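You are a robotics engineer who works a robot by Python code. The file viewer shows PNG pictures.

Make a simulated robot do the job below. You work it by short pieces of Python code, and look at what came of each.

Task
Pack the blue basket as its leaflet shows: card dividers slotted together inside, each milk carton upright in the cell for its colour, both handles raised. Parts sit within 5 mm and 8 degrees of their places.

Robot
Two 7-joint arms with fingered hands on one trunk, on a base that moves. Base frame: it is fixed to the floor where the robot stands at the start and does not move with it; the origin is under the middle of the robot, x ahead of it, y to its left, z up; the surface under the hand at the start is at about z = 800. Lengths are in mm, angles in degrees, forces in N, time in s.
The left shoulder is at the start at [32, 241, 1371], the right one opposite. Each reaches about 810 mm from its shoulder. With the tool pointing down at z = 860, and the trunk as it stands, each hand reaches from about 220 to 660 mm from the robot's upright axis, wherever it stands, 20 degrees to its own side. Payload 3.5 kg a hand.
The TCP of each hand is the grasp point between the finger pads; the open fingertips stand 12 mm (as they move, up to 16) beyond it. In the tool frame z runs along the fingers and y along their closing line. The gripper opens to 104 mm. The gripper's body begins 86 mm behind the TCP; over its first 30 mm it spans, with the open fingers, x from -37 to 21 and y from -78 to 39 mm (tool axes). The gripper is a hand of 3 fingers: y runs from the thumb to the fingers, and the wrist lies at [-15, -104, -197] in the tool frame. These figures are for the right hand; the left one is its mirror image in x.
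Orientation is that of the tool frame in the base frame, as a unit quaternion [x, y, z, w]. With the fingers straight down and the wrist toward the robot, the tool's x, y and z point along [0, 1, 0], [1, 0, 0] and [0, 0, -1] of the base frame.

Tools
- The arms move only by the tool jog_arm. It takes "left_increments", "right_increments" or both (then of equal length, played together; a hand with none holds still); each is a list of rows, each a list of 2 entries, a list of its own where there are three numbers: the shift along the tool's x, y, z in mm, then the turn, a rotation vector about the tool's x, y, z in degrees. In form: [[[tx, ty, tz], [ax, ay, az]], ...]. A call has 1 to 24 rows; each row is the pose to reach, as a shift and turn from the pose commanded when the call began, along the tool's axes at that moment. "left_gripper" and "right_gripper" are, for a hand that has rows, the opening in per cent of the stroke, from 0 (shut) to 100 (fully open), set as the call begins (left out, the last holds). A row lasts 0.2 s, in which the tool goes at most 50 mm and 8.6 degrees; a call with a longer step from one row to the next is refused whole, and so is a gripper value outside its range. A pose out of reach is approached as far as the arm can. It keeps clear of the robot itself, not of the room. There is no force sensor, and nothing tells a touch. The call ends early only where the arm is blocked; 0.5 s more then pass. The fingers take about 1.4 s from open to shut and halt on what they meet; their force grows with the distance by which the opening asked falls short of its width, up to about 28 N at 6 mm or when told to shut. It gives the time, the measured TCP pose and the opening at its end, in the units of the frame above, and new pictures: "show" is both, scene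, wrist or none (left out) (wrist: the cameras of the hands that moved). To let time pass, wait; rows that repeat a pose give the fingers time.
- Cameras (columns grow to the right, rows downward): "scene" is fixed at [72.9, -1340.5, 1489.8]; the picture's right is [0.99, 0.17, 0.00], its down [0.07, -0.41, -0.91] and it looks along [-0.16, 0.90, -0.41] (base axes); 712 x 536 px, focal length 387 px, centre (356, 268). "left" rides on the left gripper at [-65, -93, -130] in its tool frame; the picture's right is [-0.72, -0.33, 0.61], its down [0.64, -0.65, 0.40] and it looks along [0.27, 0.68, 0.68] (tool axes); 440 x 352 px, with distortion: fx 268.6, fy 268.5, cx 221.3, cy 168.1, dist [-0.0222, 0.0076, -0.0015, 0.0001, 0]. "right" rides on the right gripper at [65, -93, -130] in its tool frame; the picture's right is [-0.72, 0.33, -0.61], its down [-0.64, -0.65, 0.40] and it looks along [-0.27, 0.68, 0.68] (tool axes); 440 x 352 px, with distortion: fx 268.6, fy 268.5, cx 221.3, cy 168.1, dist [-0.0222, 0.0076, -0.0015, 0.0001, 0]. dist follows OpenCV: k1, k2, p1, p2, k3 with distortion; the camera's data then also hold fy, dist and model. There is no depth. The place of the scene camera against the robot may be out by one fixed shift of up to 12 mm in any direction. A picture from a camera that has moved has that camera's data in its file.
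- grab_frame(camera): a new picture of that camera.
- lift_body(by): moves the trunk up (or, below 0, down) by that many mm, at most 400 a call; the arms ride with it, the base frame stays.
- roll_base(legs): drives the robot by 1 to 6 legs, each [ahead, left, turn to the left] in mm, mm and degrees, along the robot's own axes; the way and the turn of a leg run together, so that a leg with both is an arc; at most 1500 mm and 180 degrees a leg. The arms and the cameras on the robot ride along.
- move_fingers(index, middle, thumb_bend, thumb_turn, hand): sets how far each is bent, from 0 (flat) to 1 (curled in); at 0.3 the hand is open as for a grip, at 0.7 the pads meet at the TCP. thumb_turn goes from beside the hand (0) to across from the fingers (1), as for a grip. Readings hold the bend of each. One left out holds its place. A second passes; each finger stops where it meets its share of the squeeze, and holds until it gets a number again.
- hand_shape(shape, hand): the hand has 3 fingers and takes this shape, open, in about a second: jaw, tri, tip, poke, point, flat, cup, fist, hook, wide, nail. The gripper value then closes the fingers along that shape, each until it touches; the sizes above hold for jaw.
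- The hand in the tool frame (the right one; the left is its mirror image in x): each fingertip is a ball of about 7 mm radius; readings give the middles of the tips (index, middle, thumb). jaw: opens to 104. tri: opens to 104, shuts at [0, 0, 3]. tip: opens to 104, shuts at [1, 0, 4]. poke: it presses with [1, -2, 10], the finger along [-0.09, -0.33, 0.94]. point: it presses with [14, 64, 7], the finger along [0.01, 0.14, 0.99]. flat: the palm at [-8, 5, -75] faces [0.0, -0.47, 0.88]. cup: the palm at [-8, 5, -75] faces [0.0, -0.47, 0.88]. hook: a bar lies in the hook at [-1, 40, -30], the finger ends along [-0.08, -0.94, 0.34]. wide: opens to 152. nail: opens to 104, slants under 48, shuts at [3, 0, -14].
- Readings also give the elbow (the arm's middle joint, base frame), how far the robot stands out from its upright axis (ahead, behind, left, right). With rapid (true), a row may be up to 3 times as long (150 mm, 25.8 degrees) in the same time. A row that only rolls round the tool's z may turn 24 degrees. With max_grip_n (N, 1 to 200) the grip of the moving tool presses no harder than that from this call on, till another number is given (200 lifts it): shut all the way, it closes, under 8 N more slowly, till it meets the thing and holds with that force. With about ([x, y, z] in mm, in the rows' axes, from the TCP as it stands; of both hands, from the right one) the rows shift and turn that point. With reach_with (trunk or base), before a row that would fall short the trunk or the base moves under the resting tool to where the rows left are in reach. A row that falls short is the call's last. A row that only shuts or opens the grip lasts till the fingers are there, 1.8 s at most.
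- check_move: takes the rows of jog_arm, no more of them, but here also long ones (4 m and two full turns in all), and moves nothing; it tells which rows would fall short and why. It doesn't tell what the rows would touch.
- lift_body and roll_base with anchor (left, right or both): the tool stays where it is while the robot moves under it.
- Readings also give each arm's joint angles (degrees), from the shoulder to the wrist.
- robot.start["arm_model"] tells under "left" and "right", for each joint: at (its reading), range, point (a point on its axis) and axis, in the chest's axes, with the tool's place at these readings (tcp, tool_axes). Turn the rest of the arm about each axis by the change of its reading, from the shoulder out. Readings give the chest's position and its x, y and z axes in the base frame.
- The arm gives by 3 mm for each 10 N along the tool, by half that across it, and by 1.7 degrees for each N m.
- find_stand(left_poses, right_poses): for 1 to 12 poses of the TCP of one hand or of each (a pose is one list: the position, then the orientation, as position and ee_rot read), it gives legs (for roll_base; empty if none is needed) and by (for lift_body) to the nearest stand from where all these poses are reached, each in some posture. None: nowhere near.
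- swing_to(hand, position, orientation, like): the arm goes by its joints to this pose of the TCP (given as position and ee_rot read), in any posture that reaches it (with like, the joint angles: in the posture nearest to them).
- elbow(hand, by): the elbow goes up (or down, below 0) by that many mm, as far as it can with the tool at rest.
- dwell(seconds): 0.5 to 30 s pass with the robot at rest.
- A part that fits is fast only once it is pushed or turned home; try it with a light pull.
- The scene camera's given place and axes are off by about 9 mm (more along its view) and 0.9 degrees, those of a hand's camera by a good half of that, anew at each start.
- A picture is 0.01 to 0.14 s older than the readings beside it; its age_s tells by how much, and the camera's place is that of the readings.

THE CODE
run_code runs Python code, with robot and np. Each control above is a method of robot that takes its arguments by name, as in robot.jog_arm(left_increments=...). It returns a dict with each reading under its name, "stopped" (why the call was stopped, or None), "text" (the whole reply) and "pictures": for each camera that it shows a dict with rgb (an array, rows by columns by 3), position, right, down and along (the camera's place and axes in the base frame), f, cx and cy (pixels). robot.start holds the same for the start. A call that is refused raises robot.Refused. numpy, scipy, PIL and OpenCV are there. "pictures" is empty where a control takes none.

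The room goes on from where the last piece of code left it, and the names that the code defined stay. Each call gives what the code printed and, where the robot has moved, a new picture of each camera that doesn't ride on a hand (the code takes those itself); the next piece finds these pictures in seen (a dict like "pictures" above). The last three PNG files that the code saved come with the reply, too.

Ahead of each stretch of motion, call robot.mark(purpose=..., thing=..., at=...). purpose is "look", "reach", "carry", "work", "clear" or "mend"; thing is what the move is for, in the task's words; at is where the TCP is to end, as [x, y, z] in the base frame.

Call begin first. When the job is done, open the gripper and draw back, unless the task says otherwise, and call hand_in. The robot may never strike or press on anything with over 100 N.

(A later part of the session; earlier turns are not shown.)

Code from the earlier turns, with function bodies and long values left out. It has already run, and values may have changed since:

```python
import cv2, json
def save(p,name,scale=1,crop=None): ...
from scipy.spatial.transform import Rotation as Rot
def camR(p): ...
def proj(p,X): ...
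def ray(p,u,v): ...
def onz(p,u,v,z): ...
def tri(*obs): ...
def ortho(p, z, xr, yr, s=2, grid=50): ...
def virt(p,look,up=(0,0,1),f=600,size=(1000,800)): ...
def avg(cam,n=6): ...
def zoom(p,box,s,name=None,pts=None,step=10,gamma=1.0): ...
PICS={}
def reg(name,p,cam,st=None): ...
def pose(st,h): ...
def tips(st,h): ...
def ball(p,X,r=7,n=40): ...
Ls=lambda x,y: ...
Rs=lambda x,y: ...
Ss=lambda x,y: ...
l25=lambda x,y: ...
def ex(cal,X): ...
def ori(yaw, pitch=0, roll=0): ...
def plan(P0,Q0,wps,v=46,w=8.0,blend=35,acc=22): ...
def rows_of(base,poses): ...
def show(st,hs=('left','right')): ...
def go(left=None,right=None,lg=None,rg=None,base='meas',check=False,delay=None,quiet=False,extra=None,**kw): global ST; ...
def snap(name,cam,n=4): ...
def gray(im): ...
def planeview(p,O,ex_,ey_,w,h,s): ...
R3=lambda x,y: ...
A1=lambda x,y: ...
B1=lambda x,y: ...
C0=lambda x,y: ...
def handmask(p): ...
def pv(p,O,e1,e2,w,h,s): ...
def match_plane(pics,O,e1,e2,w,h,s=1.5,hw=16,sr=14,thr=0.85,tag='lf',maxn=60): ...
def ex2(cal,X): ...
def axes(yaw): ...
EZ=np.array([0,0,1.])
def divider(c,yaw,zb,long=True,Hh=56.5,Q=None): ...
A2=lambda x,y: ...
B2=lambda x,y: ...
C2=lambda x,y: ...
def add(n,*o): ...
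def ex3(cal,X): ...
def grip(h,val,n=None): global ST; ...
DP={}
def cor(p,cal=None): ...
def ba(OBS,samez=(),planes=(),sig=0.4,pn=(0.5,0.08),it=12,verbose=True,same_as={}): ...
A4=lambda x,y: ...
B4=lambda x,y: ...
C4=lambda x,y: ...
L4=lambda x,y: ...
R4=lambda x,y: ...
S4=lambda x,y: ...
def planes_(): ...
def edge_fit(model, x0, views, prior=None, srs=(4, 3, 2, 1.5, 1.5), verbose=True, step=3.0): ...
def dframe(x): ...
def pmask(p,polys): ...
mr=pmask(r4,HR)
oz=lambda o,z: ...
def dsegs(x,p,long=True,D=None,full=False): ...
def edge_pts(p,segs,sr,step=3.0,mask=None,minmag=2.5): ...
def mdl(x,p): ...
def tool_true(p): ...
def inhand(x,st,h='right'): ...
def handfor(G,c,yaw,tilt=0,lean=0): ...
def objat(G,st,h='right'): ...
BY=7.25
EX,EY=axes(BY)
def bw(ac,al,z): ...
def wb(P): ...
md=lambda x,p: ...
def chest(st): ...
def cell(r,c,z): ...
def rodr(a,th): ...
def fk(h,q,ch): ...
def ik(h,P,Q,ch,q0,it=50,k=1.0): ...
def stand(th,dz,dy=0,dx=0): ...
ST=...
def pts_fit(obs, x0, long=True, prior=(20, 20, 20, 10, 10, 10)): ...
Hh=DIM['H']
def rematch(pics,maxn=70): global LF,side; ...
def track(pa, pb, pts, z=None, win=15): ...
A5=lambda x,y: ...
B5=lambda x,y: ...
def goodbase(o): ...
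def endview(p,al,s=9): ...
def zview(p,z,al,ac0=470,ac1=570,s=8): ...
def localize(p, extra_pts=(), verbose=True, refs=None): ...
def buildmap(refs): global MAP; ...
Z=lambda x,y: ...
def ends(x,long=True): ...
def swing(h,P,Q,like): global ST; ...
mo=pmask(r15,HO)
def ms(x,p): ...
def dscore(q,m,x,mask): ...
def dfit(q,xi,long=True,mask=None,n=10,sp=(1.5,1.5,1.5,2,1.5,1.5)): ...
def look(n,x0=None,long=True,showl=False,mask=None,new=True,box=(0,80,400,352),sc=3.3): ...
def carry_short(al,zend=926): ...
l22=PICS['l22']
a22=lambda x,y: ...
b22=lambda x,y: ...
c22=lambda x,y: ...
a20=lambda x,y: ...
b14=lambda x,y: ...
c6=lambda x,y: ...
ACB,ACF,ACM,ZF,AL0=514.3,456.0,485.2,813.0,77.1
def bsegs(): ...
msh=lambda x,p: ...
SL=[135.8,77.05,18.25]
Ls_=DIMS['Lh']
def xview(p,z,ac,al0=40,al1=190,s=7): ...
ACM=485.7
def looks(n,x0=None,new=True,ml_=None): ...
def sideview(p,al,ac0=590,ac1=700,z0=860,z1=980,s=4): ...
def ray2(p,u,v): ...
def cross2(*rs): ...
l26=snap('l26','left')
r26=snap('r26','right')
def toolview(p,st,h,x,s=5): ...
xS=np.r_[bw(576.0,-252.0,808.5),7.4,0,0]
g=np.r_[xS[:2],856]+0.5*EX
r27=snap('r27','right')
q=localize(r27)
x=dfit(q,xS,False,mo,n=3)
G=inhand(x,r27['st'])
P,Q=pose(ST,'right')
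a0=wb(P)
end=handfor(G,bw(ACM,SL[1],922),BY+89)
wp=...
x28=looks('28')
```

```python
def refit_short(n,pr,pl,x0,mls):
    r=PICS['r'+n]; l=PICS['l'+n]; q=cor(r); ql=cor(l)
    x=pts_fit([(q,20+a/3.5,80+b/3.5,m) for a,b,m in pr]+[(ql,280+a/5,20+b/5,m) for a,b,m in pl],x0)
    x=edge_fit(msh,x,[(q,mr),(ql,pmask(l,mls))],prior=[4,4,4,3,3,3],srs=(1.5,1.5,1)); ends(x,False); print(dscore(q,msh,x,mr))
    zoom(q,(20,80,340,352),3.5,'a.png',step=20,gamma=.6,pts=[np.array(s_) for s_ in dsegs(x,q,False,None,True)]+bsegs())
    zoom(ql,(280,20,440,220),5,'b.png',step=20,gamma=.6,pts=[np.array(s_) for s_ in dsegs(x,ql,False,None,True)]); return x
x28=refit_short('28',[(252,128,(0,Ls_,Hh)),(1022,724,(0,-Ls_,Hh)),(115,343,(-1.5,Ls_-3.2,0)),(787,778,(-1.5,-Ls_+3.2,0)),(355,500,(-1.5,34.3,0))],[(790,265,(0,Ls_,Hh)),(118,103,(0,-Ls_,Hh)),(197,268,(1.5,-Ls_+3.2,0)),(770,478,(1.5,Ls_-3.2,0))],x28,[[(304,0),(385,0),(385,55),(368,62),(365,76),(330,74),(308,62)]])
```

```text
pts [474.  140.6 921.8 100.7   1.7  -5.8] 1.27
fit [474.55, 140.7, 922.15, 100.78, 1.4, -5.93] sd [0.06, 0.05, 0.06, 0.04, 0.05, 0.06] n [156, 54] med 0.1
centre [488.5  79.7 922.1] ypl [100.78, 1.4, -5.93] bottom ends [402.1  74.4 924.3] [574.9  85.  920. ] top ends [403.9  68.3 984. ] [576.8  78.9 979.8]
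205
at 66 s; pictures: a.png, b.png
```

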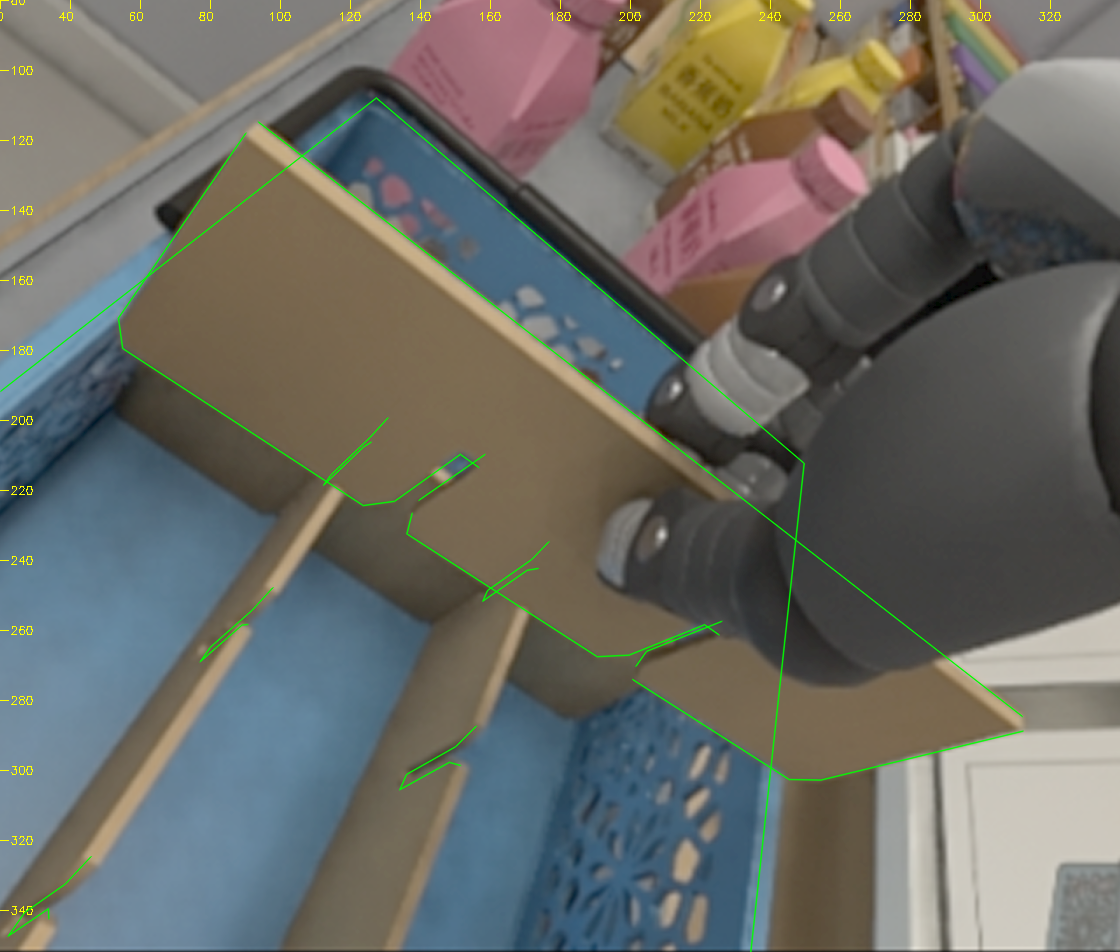

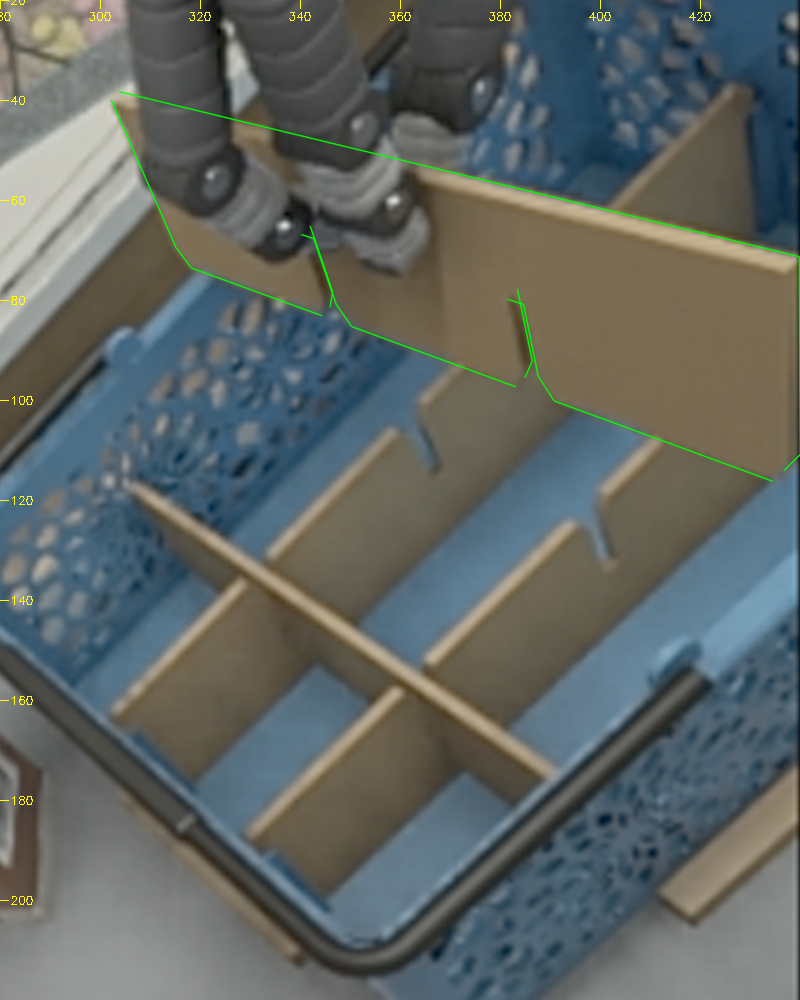

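```python
G=inhand(x28,ST)
go(right=[handfor(G,bw(ACM,SL[1],916),BY+89.5)+(8,),handfor(G,bw(ACM,SL[1],904),BY+89.5)+(7,),handfor(G,bw(ACM,SL[1],878),BY+89.5)],v=13,w=3,blend=1)
x29=looks('29')
```

```text
8 rows, clock 68.0
right [471.7 140.8 927.2] ypr [93.3 -1.2  7.7] gap 0.2 j [ 65.  23. -81.  80.  85. -42. -32.] elb [ 377. -241. 1153.] dcmd [0.3 1.2 1.9]
fit [471.62, 138.94, 877.48, 96.93, -0.21, -0.19] sd [0.06, 0.11, 0.19, 0.1, 0.12, 0.1] n [151] med 0.08
score 195
centre [485.4  78.3 877.5] ypl [96.93, -0.21, -0.19] bottom ends [398.8  78.8 877.2] [572.   77.8 877.8] top ends [398.6  78.6 937.3] [571.8  77.6 937.9]
in hand [ 1.6 -8.4 49. ] [3.6, 1.87, 7.34] [[7.2, 3.6, 4.4], [-11.2, 5.4, 2.9], [0.5, -8.8, 2.4]]
at 68 s; pictures: scene, a.png, b.png
```

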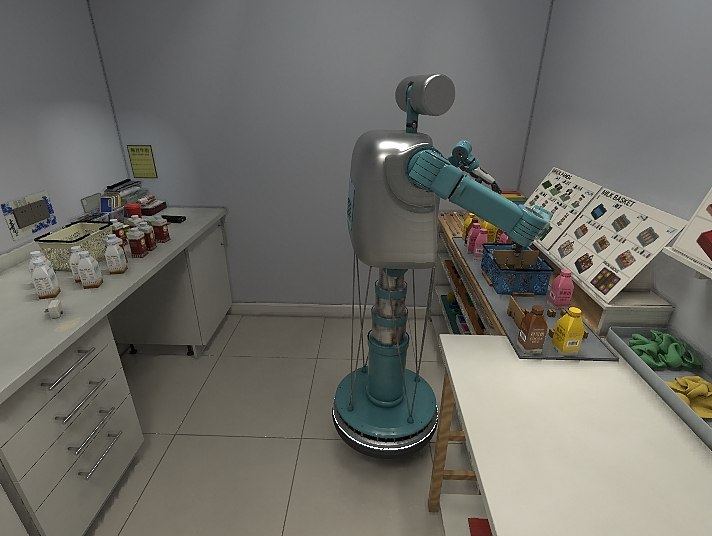

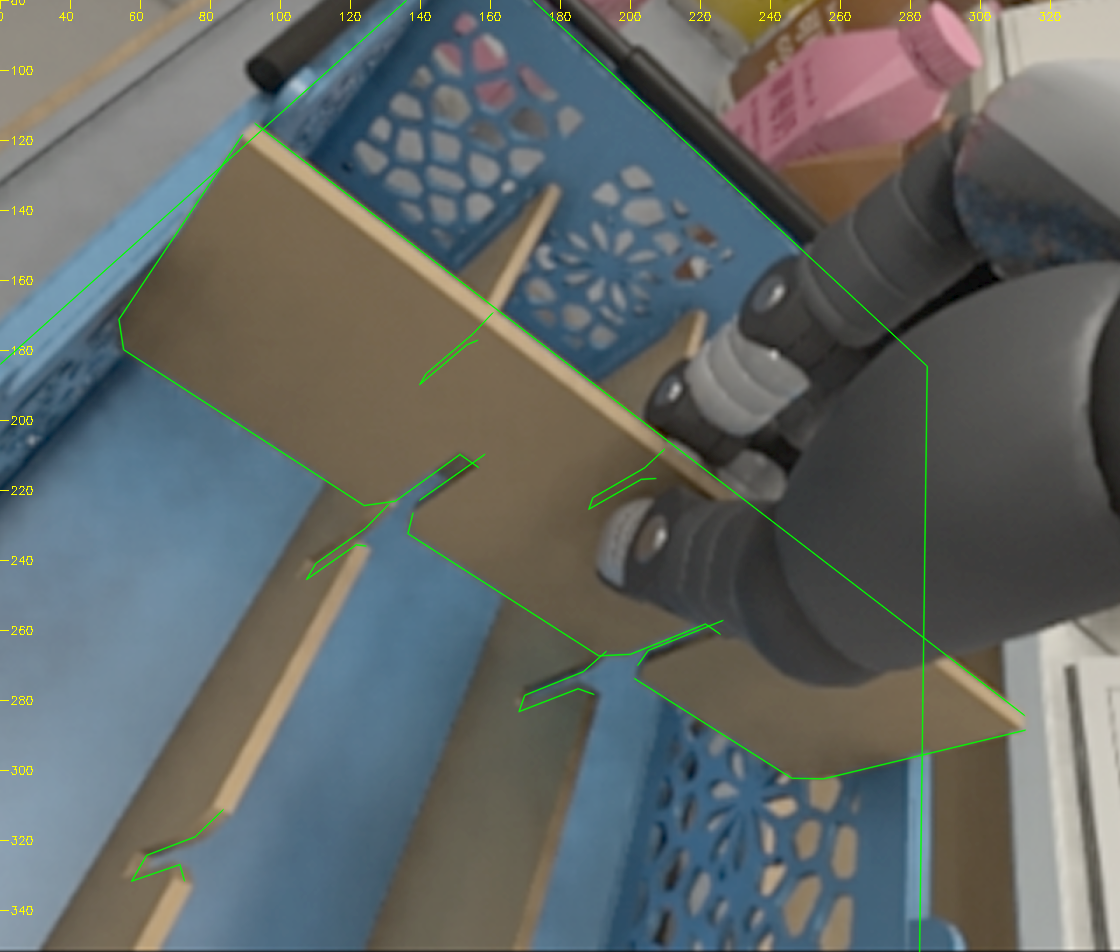

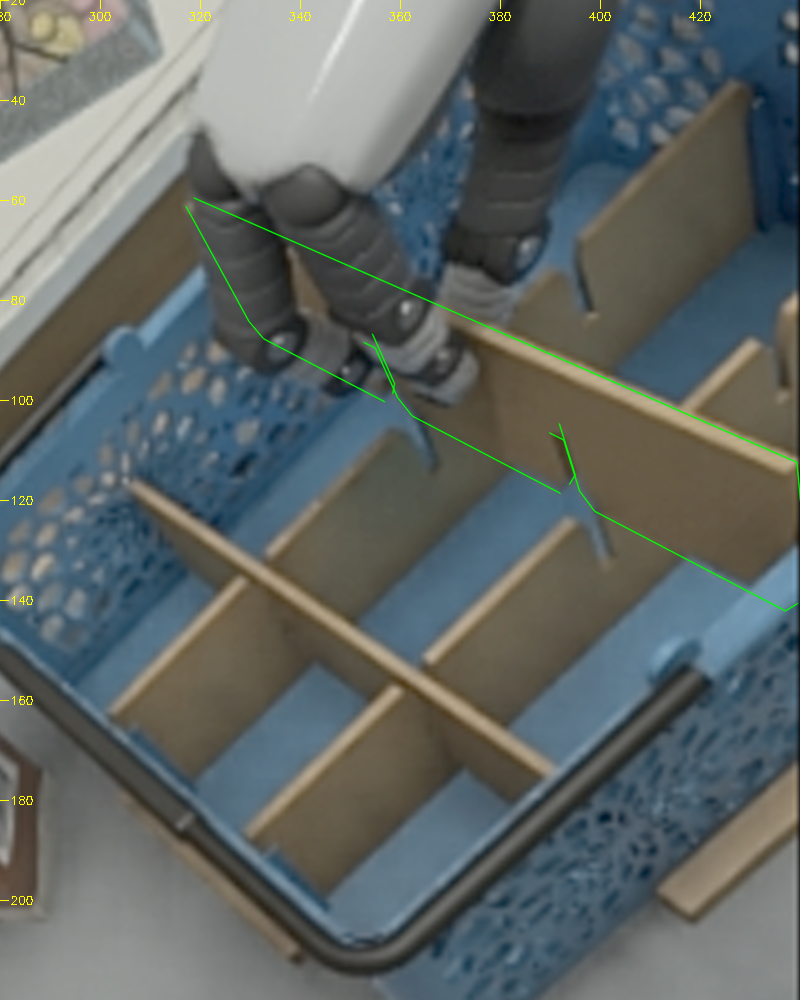

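```python
G=inhand(x29,ST)
go(right=[handfor(G,bw(ACM-.2,77.4,862),BY+89.6)+(8,),handfor(G,bw(ACM-.2,77.4,ZF-1.5),BY+89.6)],v=13,w=2,blend=1)
x30=looks('30')
zoom(PICS['r30'],(0,0,440,352),2.5,'a.png',step=20,gamma=.6);
```

```text
6 rows, clock 69.6
right [471.  139.8 861.8] ypr [92.9 -1.2  7.4] gap 0.2 j [ 59.  19. -80.  69.  87. -38. -43.] elb [ 358. -222. 1123.] dcmd [-1.1  1.4  2.5]
fit [471.57, 137.98, 812.88, 94.76, -0.05, -0.79] sd [0.07, 0.12, 0.26, 0.15, 0.16, 0.15] n [130] med 0.07
score 157
centre [485.2  77.4 812.9] ypl [94.76, -0.05, -0.79] bottom ends [398.7  81.1 812.8] [571.7  73.6 813. ] top ends [398.6  80.3 872.9] [571.6  72.8 873.1]
in hand [ 0.8 -8.  48.3] [1.78, 1.74, 6.46] [[7.2, 3.6, 4.4], [-11.0, 4.7, 2.4], [1.1, -9.6, 2.4]]
at 70 s; pictures: scene, b.png, a.png
```

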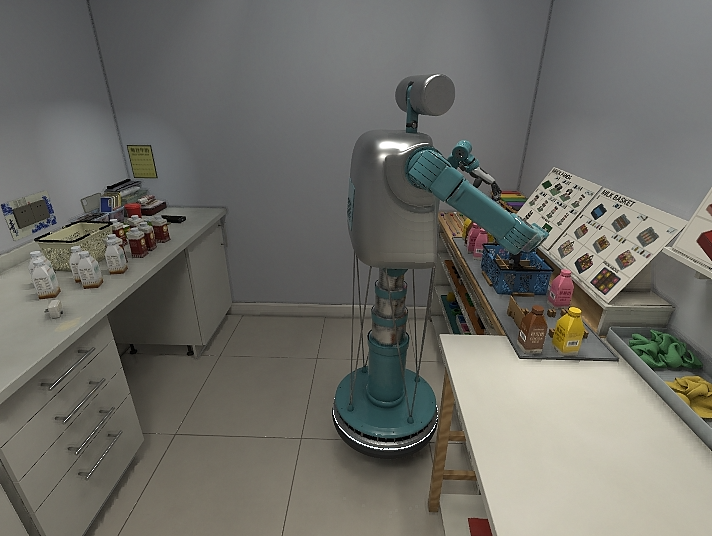

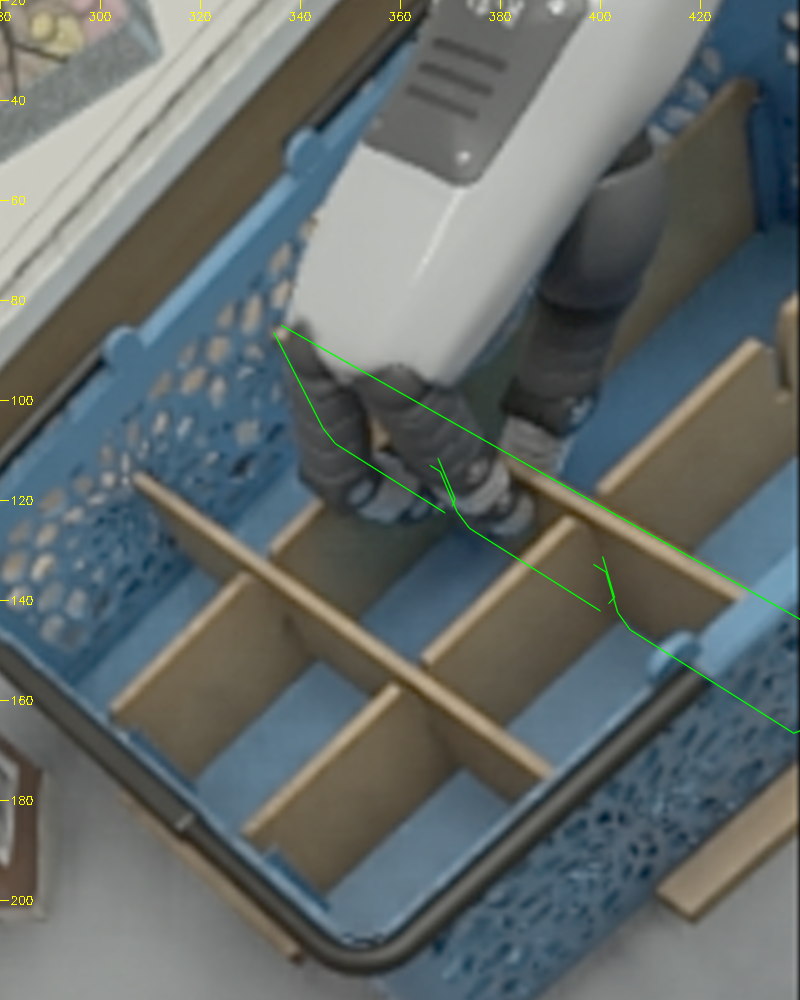

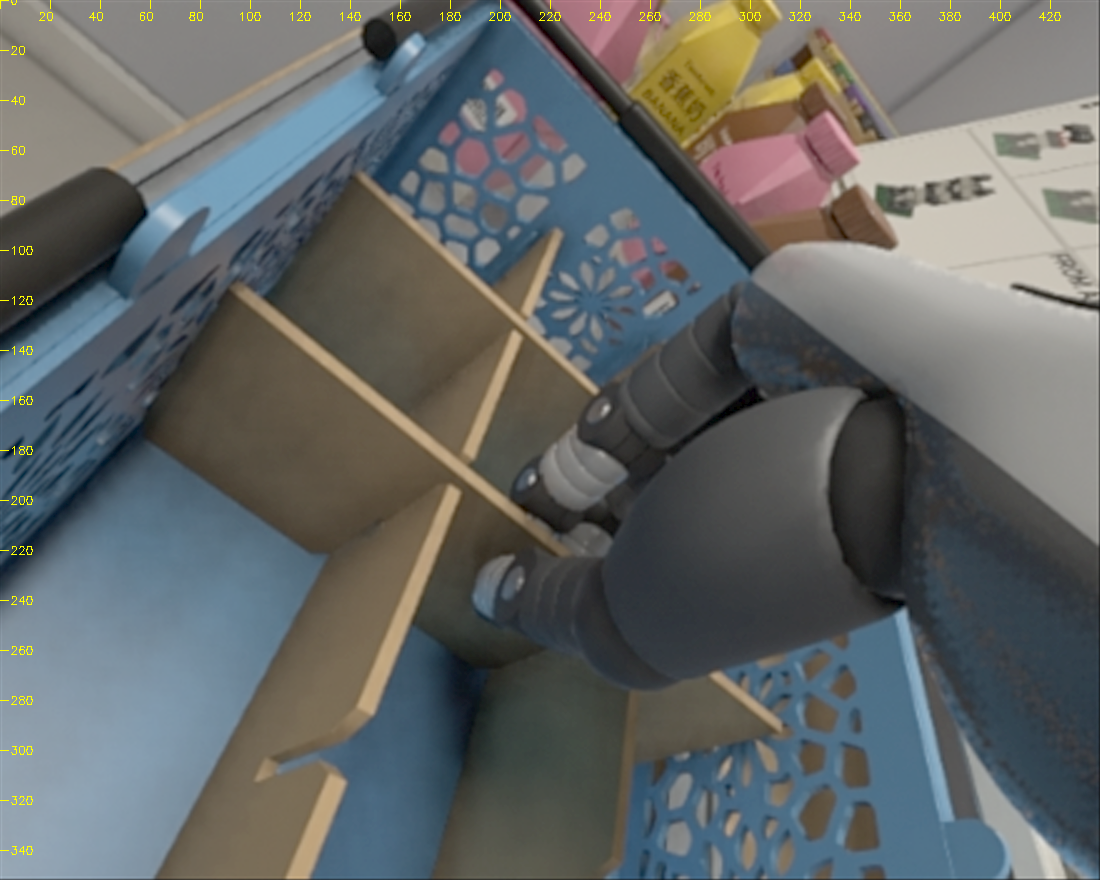

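```python
G=inhand(x30,ST)
robot.mark(purpose='work',thing='short card divider',at=handfor(G,bw(ACM-.2,77.1,ZF),BY+90.8)[0].tolist())
go(right=[handfor(G,bw(ACM-.2,77.1,ZF+1),BY+90.8)],v=6,w=2)
x31=looks('31')
def gridfit(views,ns=2,verbose=True):
    # top faces of the dividers in the basket, seen from above
    out=[]
    return out
save(np.hstack([g_ for g_ in (planeview(cor(PICS['l31']),bw(590,215,872.8),-EY,-EX,275,210,3.5),planeview(cor(PICS['r31']),bw(590,215,872.8),-EY,-EX,200,210,3.5))]),'c.png')
```

```text
2 rows, clock 70.3
right [472.2 141.1 862.7] ypr [96.3 -0.9  6.5] gap 0.2 j [ 59.  17. -80.  67.  90. -41. -48.] elb [ 362. -216. 1125.] dcmd [-0.1  2.3  2.3]
fit [471.33, 139.06, 814.36, 96.3, -0.63, -0.64] sd [0.06, 0.1, 0.2, 0.12, 0.13, 0.11] n [137] med 0.07
score 177
centre [485.1  78.5 814.4] ypl [96.3, -0.63, -0.64] bottom ends [398.5  79.9 813.4] [571.7  77.  815.3] top ends [397.9  79.2 873.5] [571.   76.4 875.4]
in hand [ 2.4 -7.3 47.8] [0.08, 0.99, 5.7] [[7.2, 3.6, 4.4], [-11.0, 4.7, 2.4], [1.1, -9.6, 2.4]]
at 70 s; pictures: scene, a.png, b.png, c.png
```

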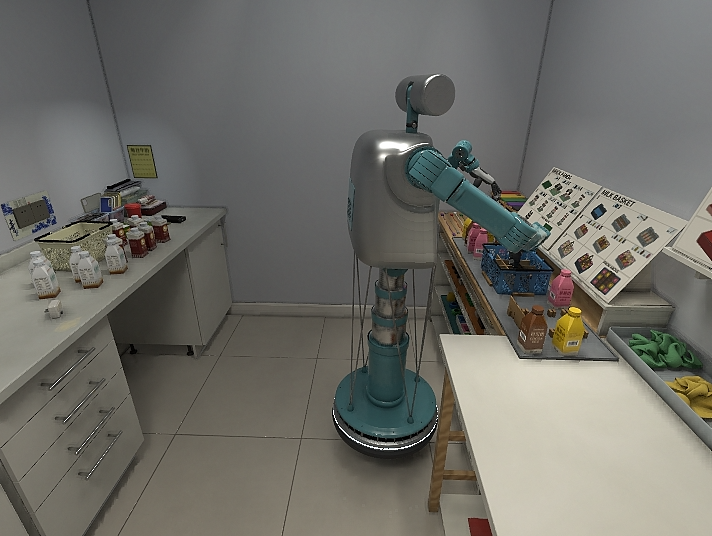

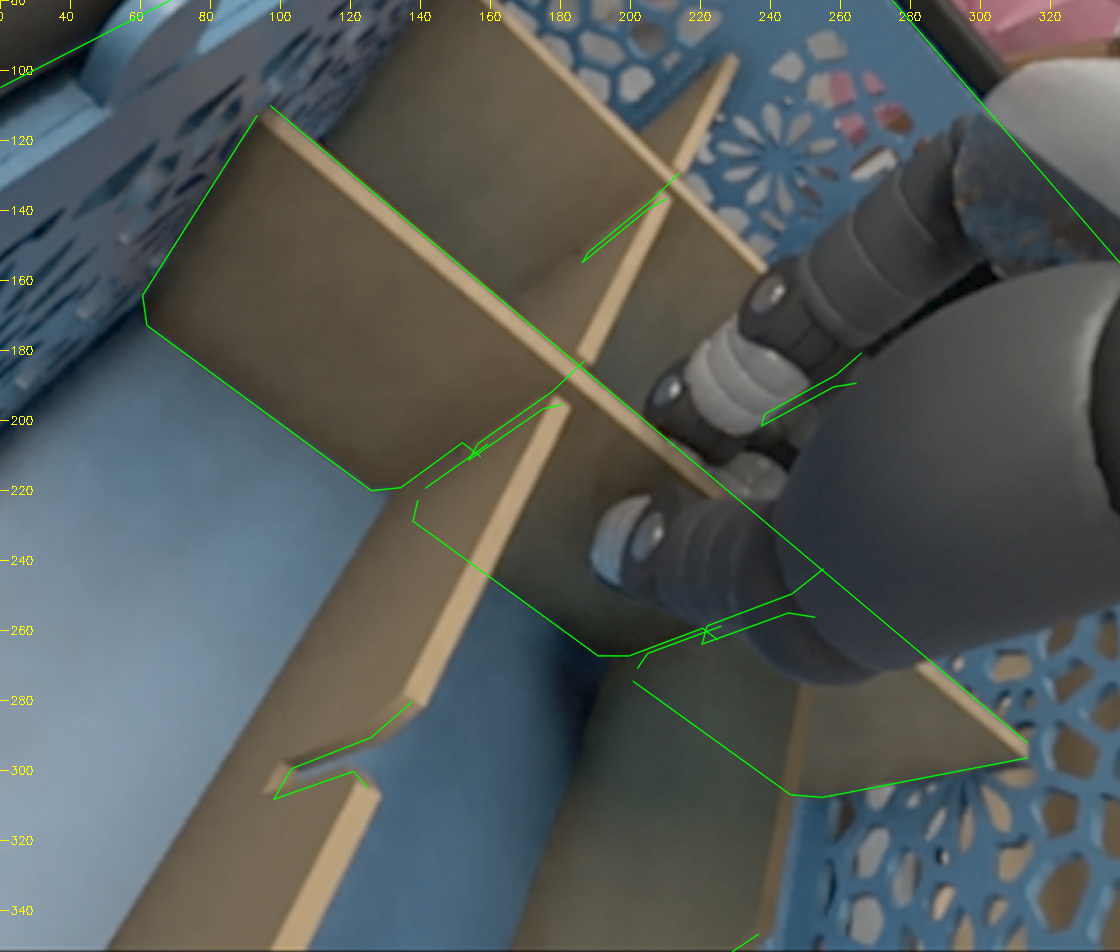

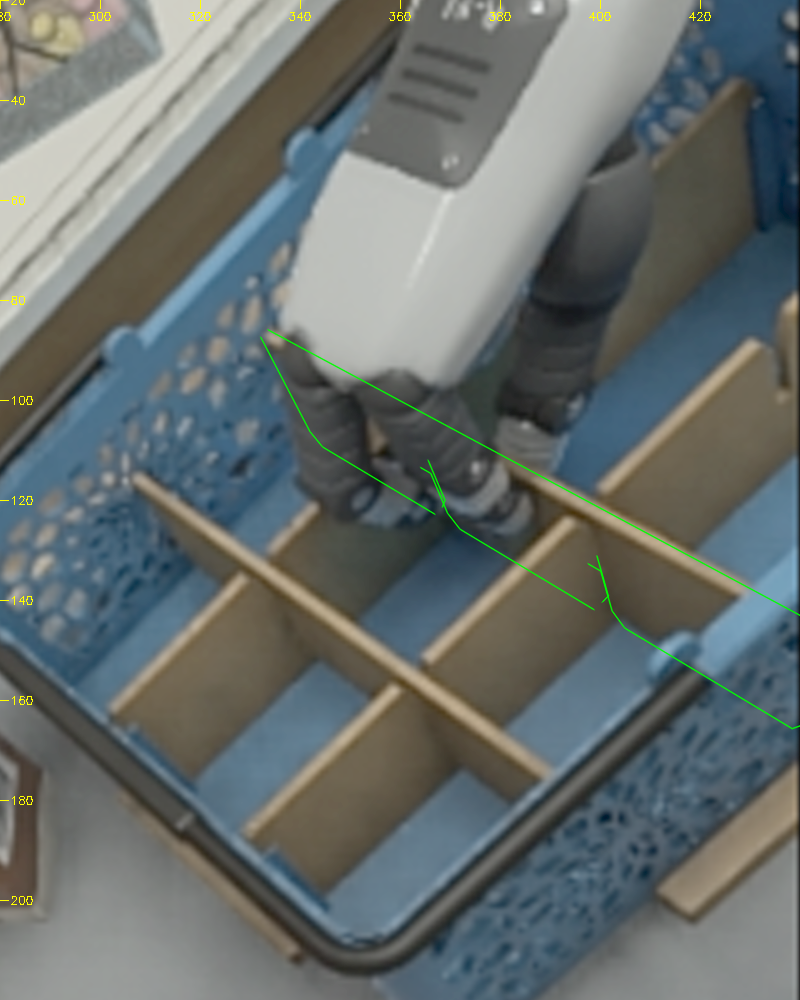

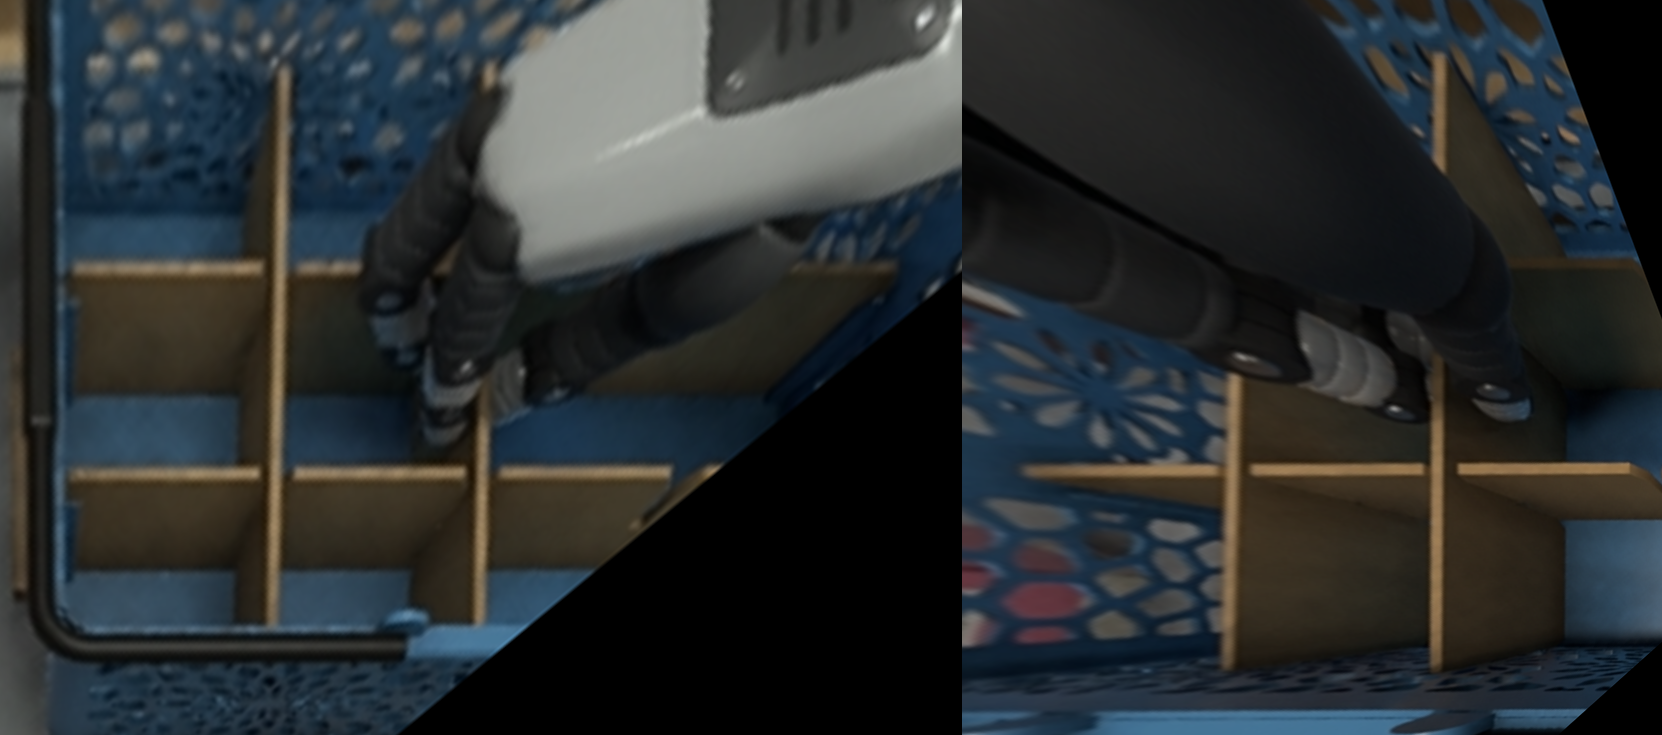

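```python
P,Q=pose(ST,'right')
xS=np.r_[bw(395.8,-252.6,809),7.4,0,0]; g=np.r_[xS[:2],856]+2*EX
wp=[(P+[0,0,35],None,30),(P+[0,0,108],ori(BY+80)),(bw(450,-120,972),ori(BY+30)),(g+60*EZ+5*EX,ori(BY+2)),(g+28*EZ,ori(7.4),30),(g,ori(7.4),20)]
r=go(right=wp,check=True)
if 'every row is in reach' in r['text']:
    robot.mark(purpose='clear',thing='short card divider',at=(P+[0,0,108]).tolist())
    grip('right',24)
    robot.mark(purpose='reach',thing='short card divider',at=g.tolist())
    go(right=wp,blend=40)
    r32=snap('r32','right'); q=localize(r32)
    x=dfit(q,xS,False,mo,n=3); ends(x,False); print(inhand(x,ST)[0])
    zoom(q,(0,0,440,352),2.5,'a.png',step=20,gamma=.7,pts=[np.array(s_) for s_ in dsegs(x,q,False,None,True)]);
```

```text
16 rows: every row is in reach
right fingertips at the last pose, as now bent (base frame): [[429.0, -194.0, 851.0], [433.0, -212.0, 852.0], [417.0, -202.0, 852.0]]
grip right gap 25.1 [[5.6, 20.1, 3.4], [-10.5, 18.4, 3.5], [-0.9, -21.4, 3.0]] [472.0, 140.9, 862.6] 71.8 None
16 rows, clock 75.3
right [ 425.3 -202.3  854.4] ypr [7.5 0.1 0.2] gap 25.0 j [ 40.  70. -85. 124.   5. -58.  92.] elb [ 255. -466. 1188.] dcmd [-1.5  0.2 -0.1]
localize: too few 0
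fit [424.71, -201.7, 809.44, 7.41, -0.01, -0.44] sd [0.11, 0.07, 0.28, 0.14, 0.19, 0.12] n [110] med 0.1
score 152
centre [ 395.9 -253.7  809.4] ypl [7.41, -0.01, -0.44] bottom ends [ 395.6 -167.1  809.4] [ 396.1 -340.3  809.5] top ends [ 395.2 -167.1  869.5] [ 395.6 -340.3  869.6]
[ 0.5 -0.5 45. ]
at 75 s; pictures: scene, a.png
```

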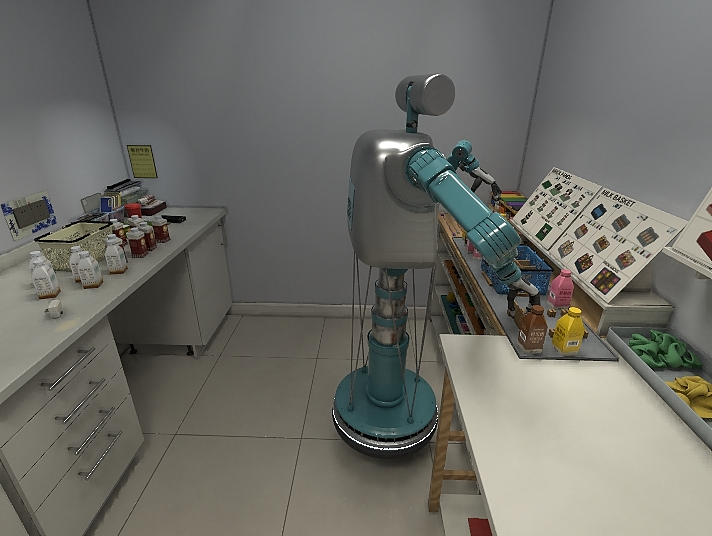

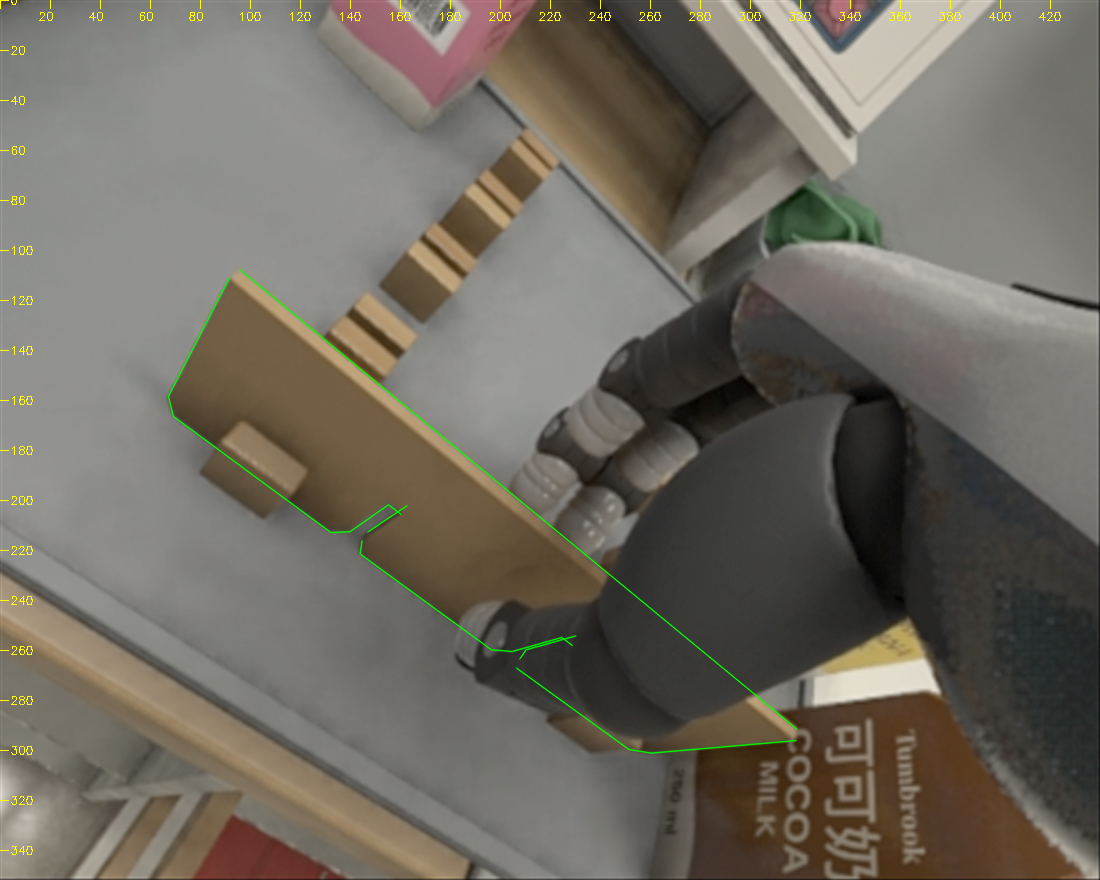

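```python
grip('right',0,9)
G=inhand(x,r32['st']); G=(G[0]+[0,-3,2],Rot.from_euler('z',0)*G[1]); P,Q=pose(ST,'right'); a0=wb(P)
end=handfor(G,bw(ACM,SL[2],922),BY+87)
wp=[(P+42*EZ,None,22),(bw(420,-210,965),ori(BY+10)),(bw(450,-80,992),ori(BY+52)),(end[0]+20*EZ-8*EY,ori(BY+84)),end]
robot.mark(purpose='carry',thing='short card divider',at=handfor(G,bw(ACM,SL[2],ZF),BY+90)[0].tolist())
go(right=wp,blend=40)
x33=looks('33')
```

```text
grip right gap 1.7 [[6.0, 5.3, 3.8], [-11.1, 6.7, 3.7], [0.3, -8.9, 3.5]] [425.3, -202.3, 854.8] 76.9 None
15 rows, clock 80.4
right [481.9  85.2 969.6] ypr [94.1  0.2 -0.7] gap 0.5 j [ 73.  29. -82.  86.  89. -53. -29.] elb [ 393. -270. 1193.] dcmd [-0.   1.5  2.7]
fit [478.68, 80.72, 923.01, 89.99, 0.21, 3.65] sd [0.06, 0.08, 0.16, 0.09, 0.13, 0.08] n [163] med 0.08
score 217
centre [485.   19.7 923. ] ypl [89.99, 0.21, 3.65] bottom ends [399.1  30.6 923.3] [570.9   8.7 922.7] top ends [399.8  34.4 983.3] [571.6  12.5 982.7]
in hand [ 3.3 -3.7 46.7] [-4.14, 0.0, 2.96] [[6.2, 5.7, 3.1], [-10.2, 6.3, 3.6], [0.8, -6.8, 2.6]]
at 80 s; pictures: scene, a.png, b.png
```

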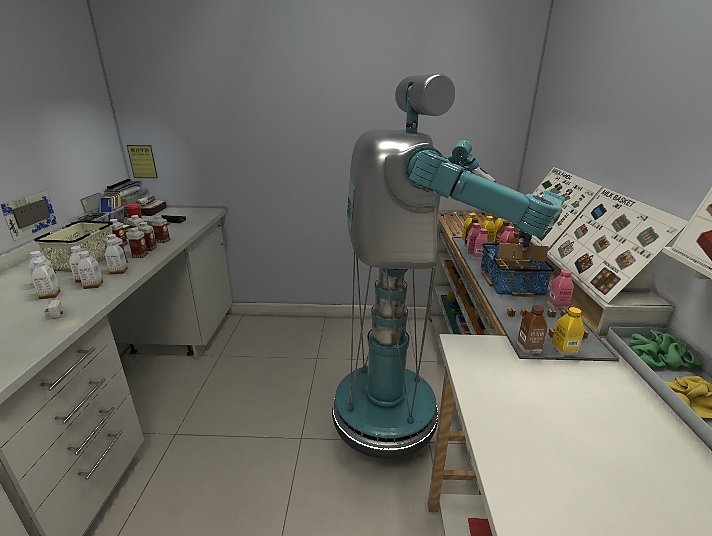

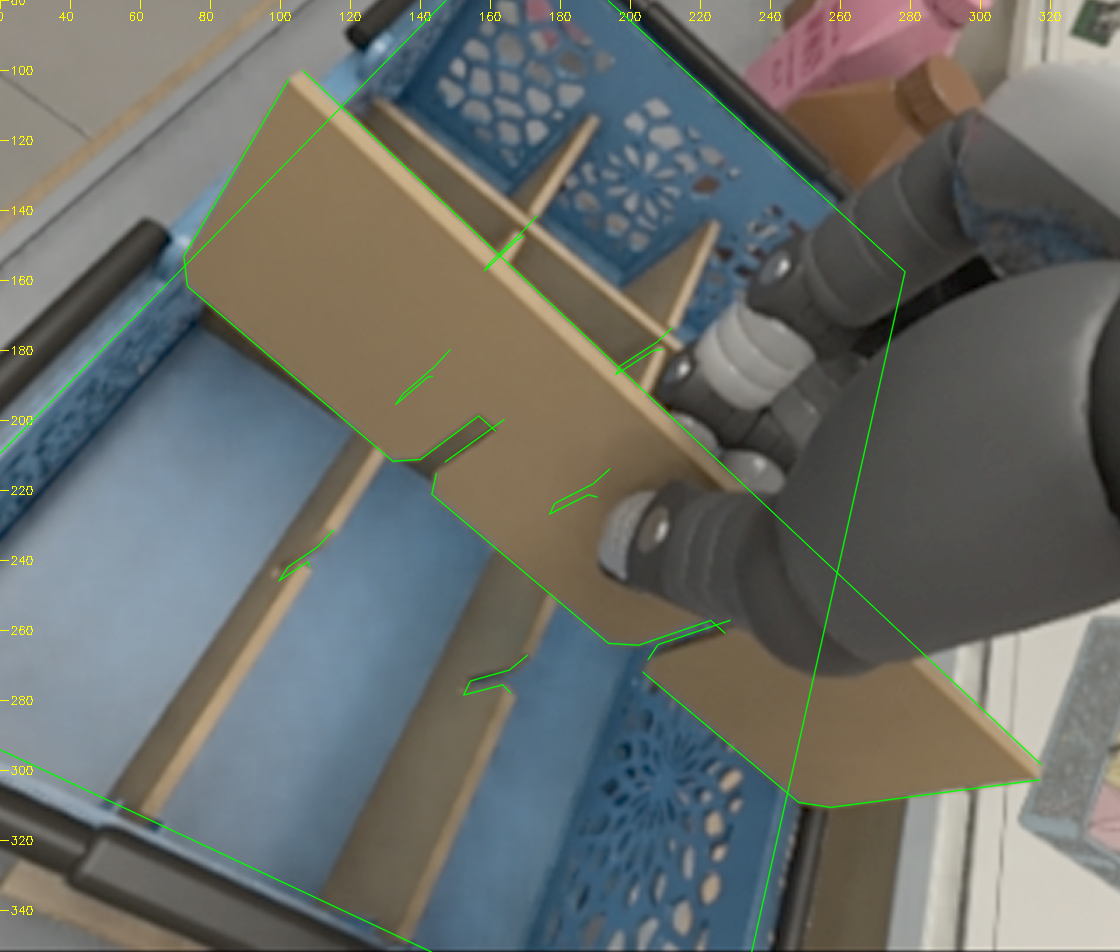

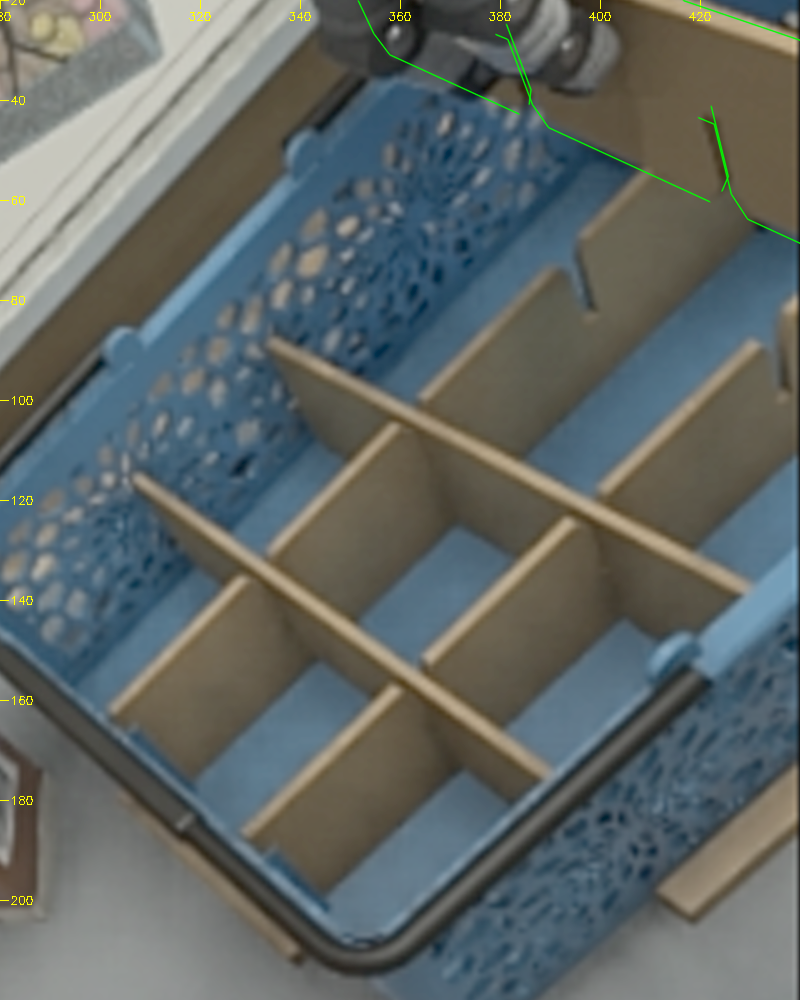

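```python
G=inhand(x33,ST); SL[2]=18.4
go(right=[handfor(G,bw(ACM,SL[2],916),BY+89.3)+(8,),handfor(G,bw(ACM,SL[2],904),BY+89.3)+(7,),handfor(G,bw(ACM,SL[2],878),BY+89.3)],v=13,w=4,blend=1)
x34=looks('34')
```

```text
7 rows, clock 82.4
right [482.7  81.  925.3] ypr [100.8   0.5   3.1] gap 0.6 j [ 66.  28. -80.  78.  95. -52. -48.] elb [ 376. -266. 1164.] dcmd [0.3 1.3 3.2]
fit [481.05, 80.49, 878.51, 95.42, -0.79, -1.46] sd [0.07, 0.09, 0.17, 0.11, 0.14, 0.08] n [163] med 0.09
score 208
centre [487.4  19.1 878.5] ypl [95.42, -0.79, -1.46] bottom ends [400.8  21.9 877.3] [573.9  16.4 879.7] top ends [399.9  20.4 937.4] [573.   14.9 939.8]
in hand [ 1.8 -2.7 46.7] [-5.33, -1.01, 1.63] [[5.1, 7.6, 3.3], [-11.0, 4.9, 2.3], [0.8, -6.8, 2.6]]
at 82 s; pictures: scene, a.png, b.png
```

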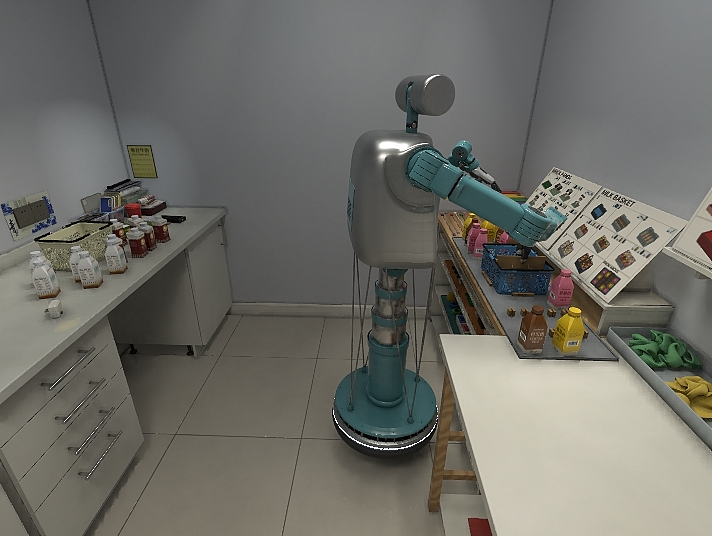

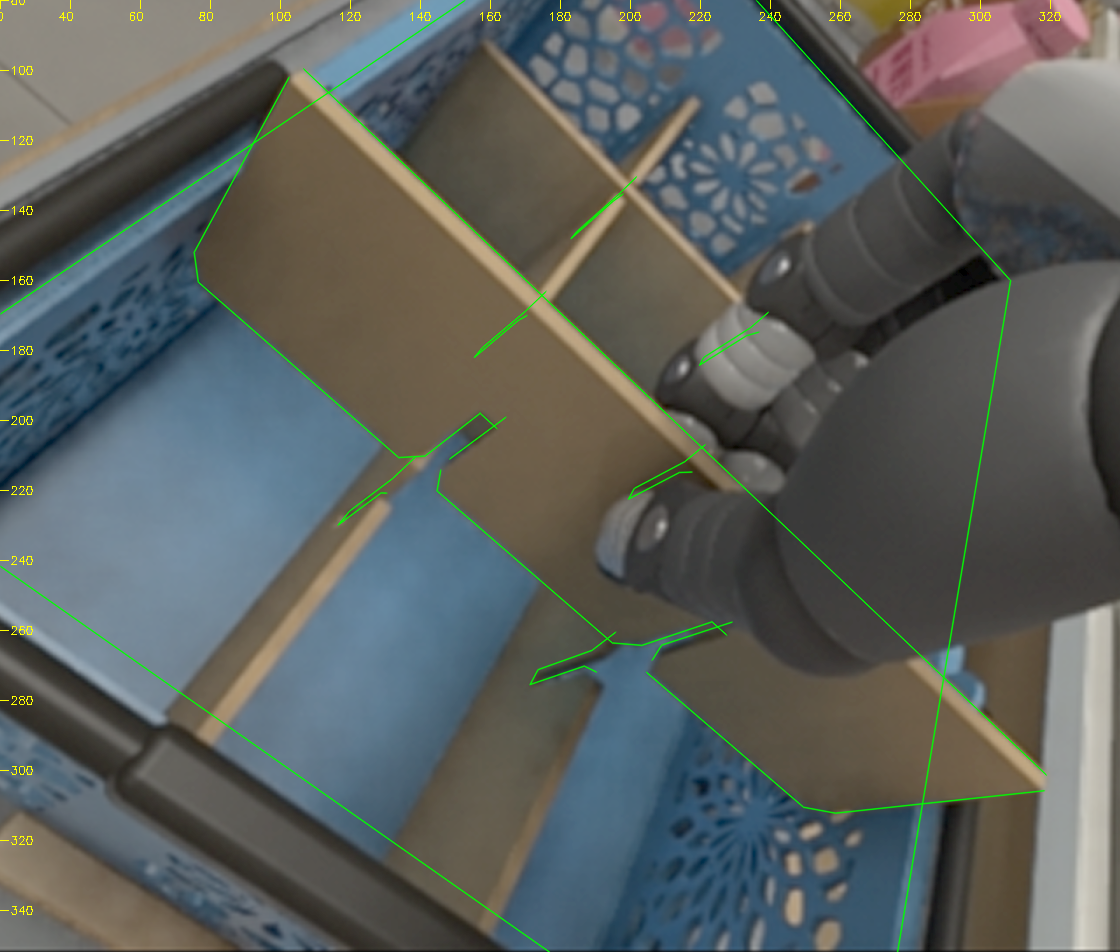

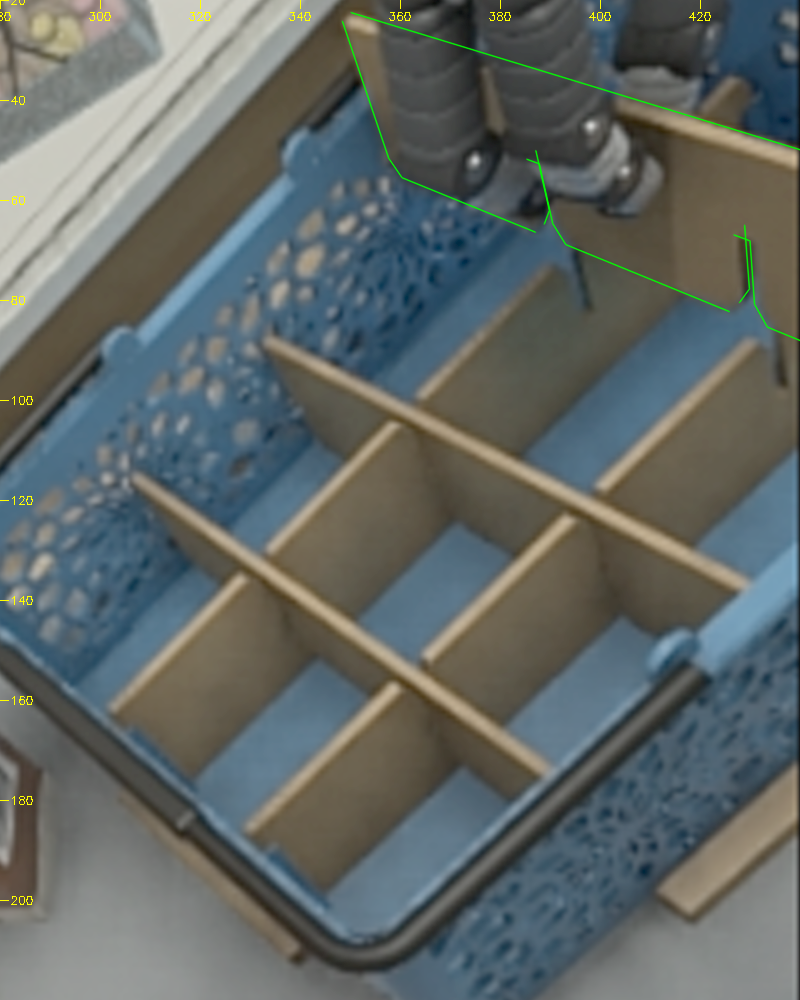

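```python
G=inhand(x34,ST)
go(right=[handfor(G,bw(486.3,18.6,876),BY+90)+(5,),handfor(G,bw(486.2,18.6,862),BY+90)+(8,),handfor(G,bw(486.2,18.6,ZF-1.5),BY+90.3)],v=13,w=2,blend=1)
x35=looks('35')
zoom(PICS['r35'],(0,0,440,352),2.5,'a.png',step=20,gamma=.6);
```

```text
9 rows, clock 84.6
right [481.7  81.8 858.6] ypr [103.    0.9   1.4] gap 0.0 j [ 61.  22. -81.  65.  98. -50. -60.] elb [ 367. -235. 1136.] dcmd [-0.4  1.8  3.5]
fit [480.78, 79.58, 812.4, 97.23, -0.05, 0.13] sd [0.07, 0.08, 0.18, 0.11, 0.14, 0.1] n [149] med 0.05
score 190
centre [487.   18.3 812.4] ypl [97.23, -0.05, 0.13] bottom ends [400.4  18.3 812.3] [573.6  18.2 812.5] top ends [400.3  18.4 872.4] [573.5  18.4 872.6]
in hand [ 1.  -3.2 46.1] [-5.73, -0.72, 1.63] [[5.2, 6.6, 4.0], [-11.0, 4.9, 2.3], [-0.5, -6.5, 2.6]]
at 85 s; pictures: scene, b.png, a.png
```

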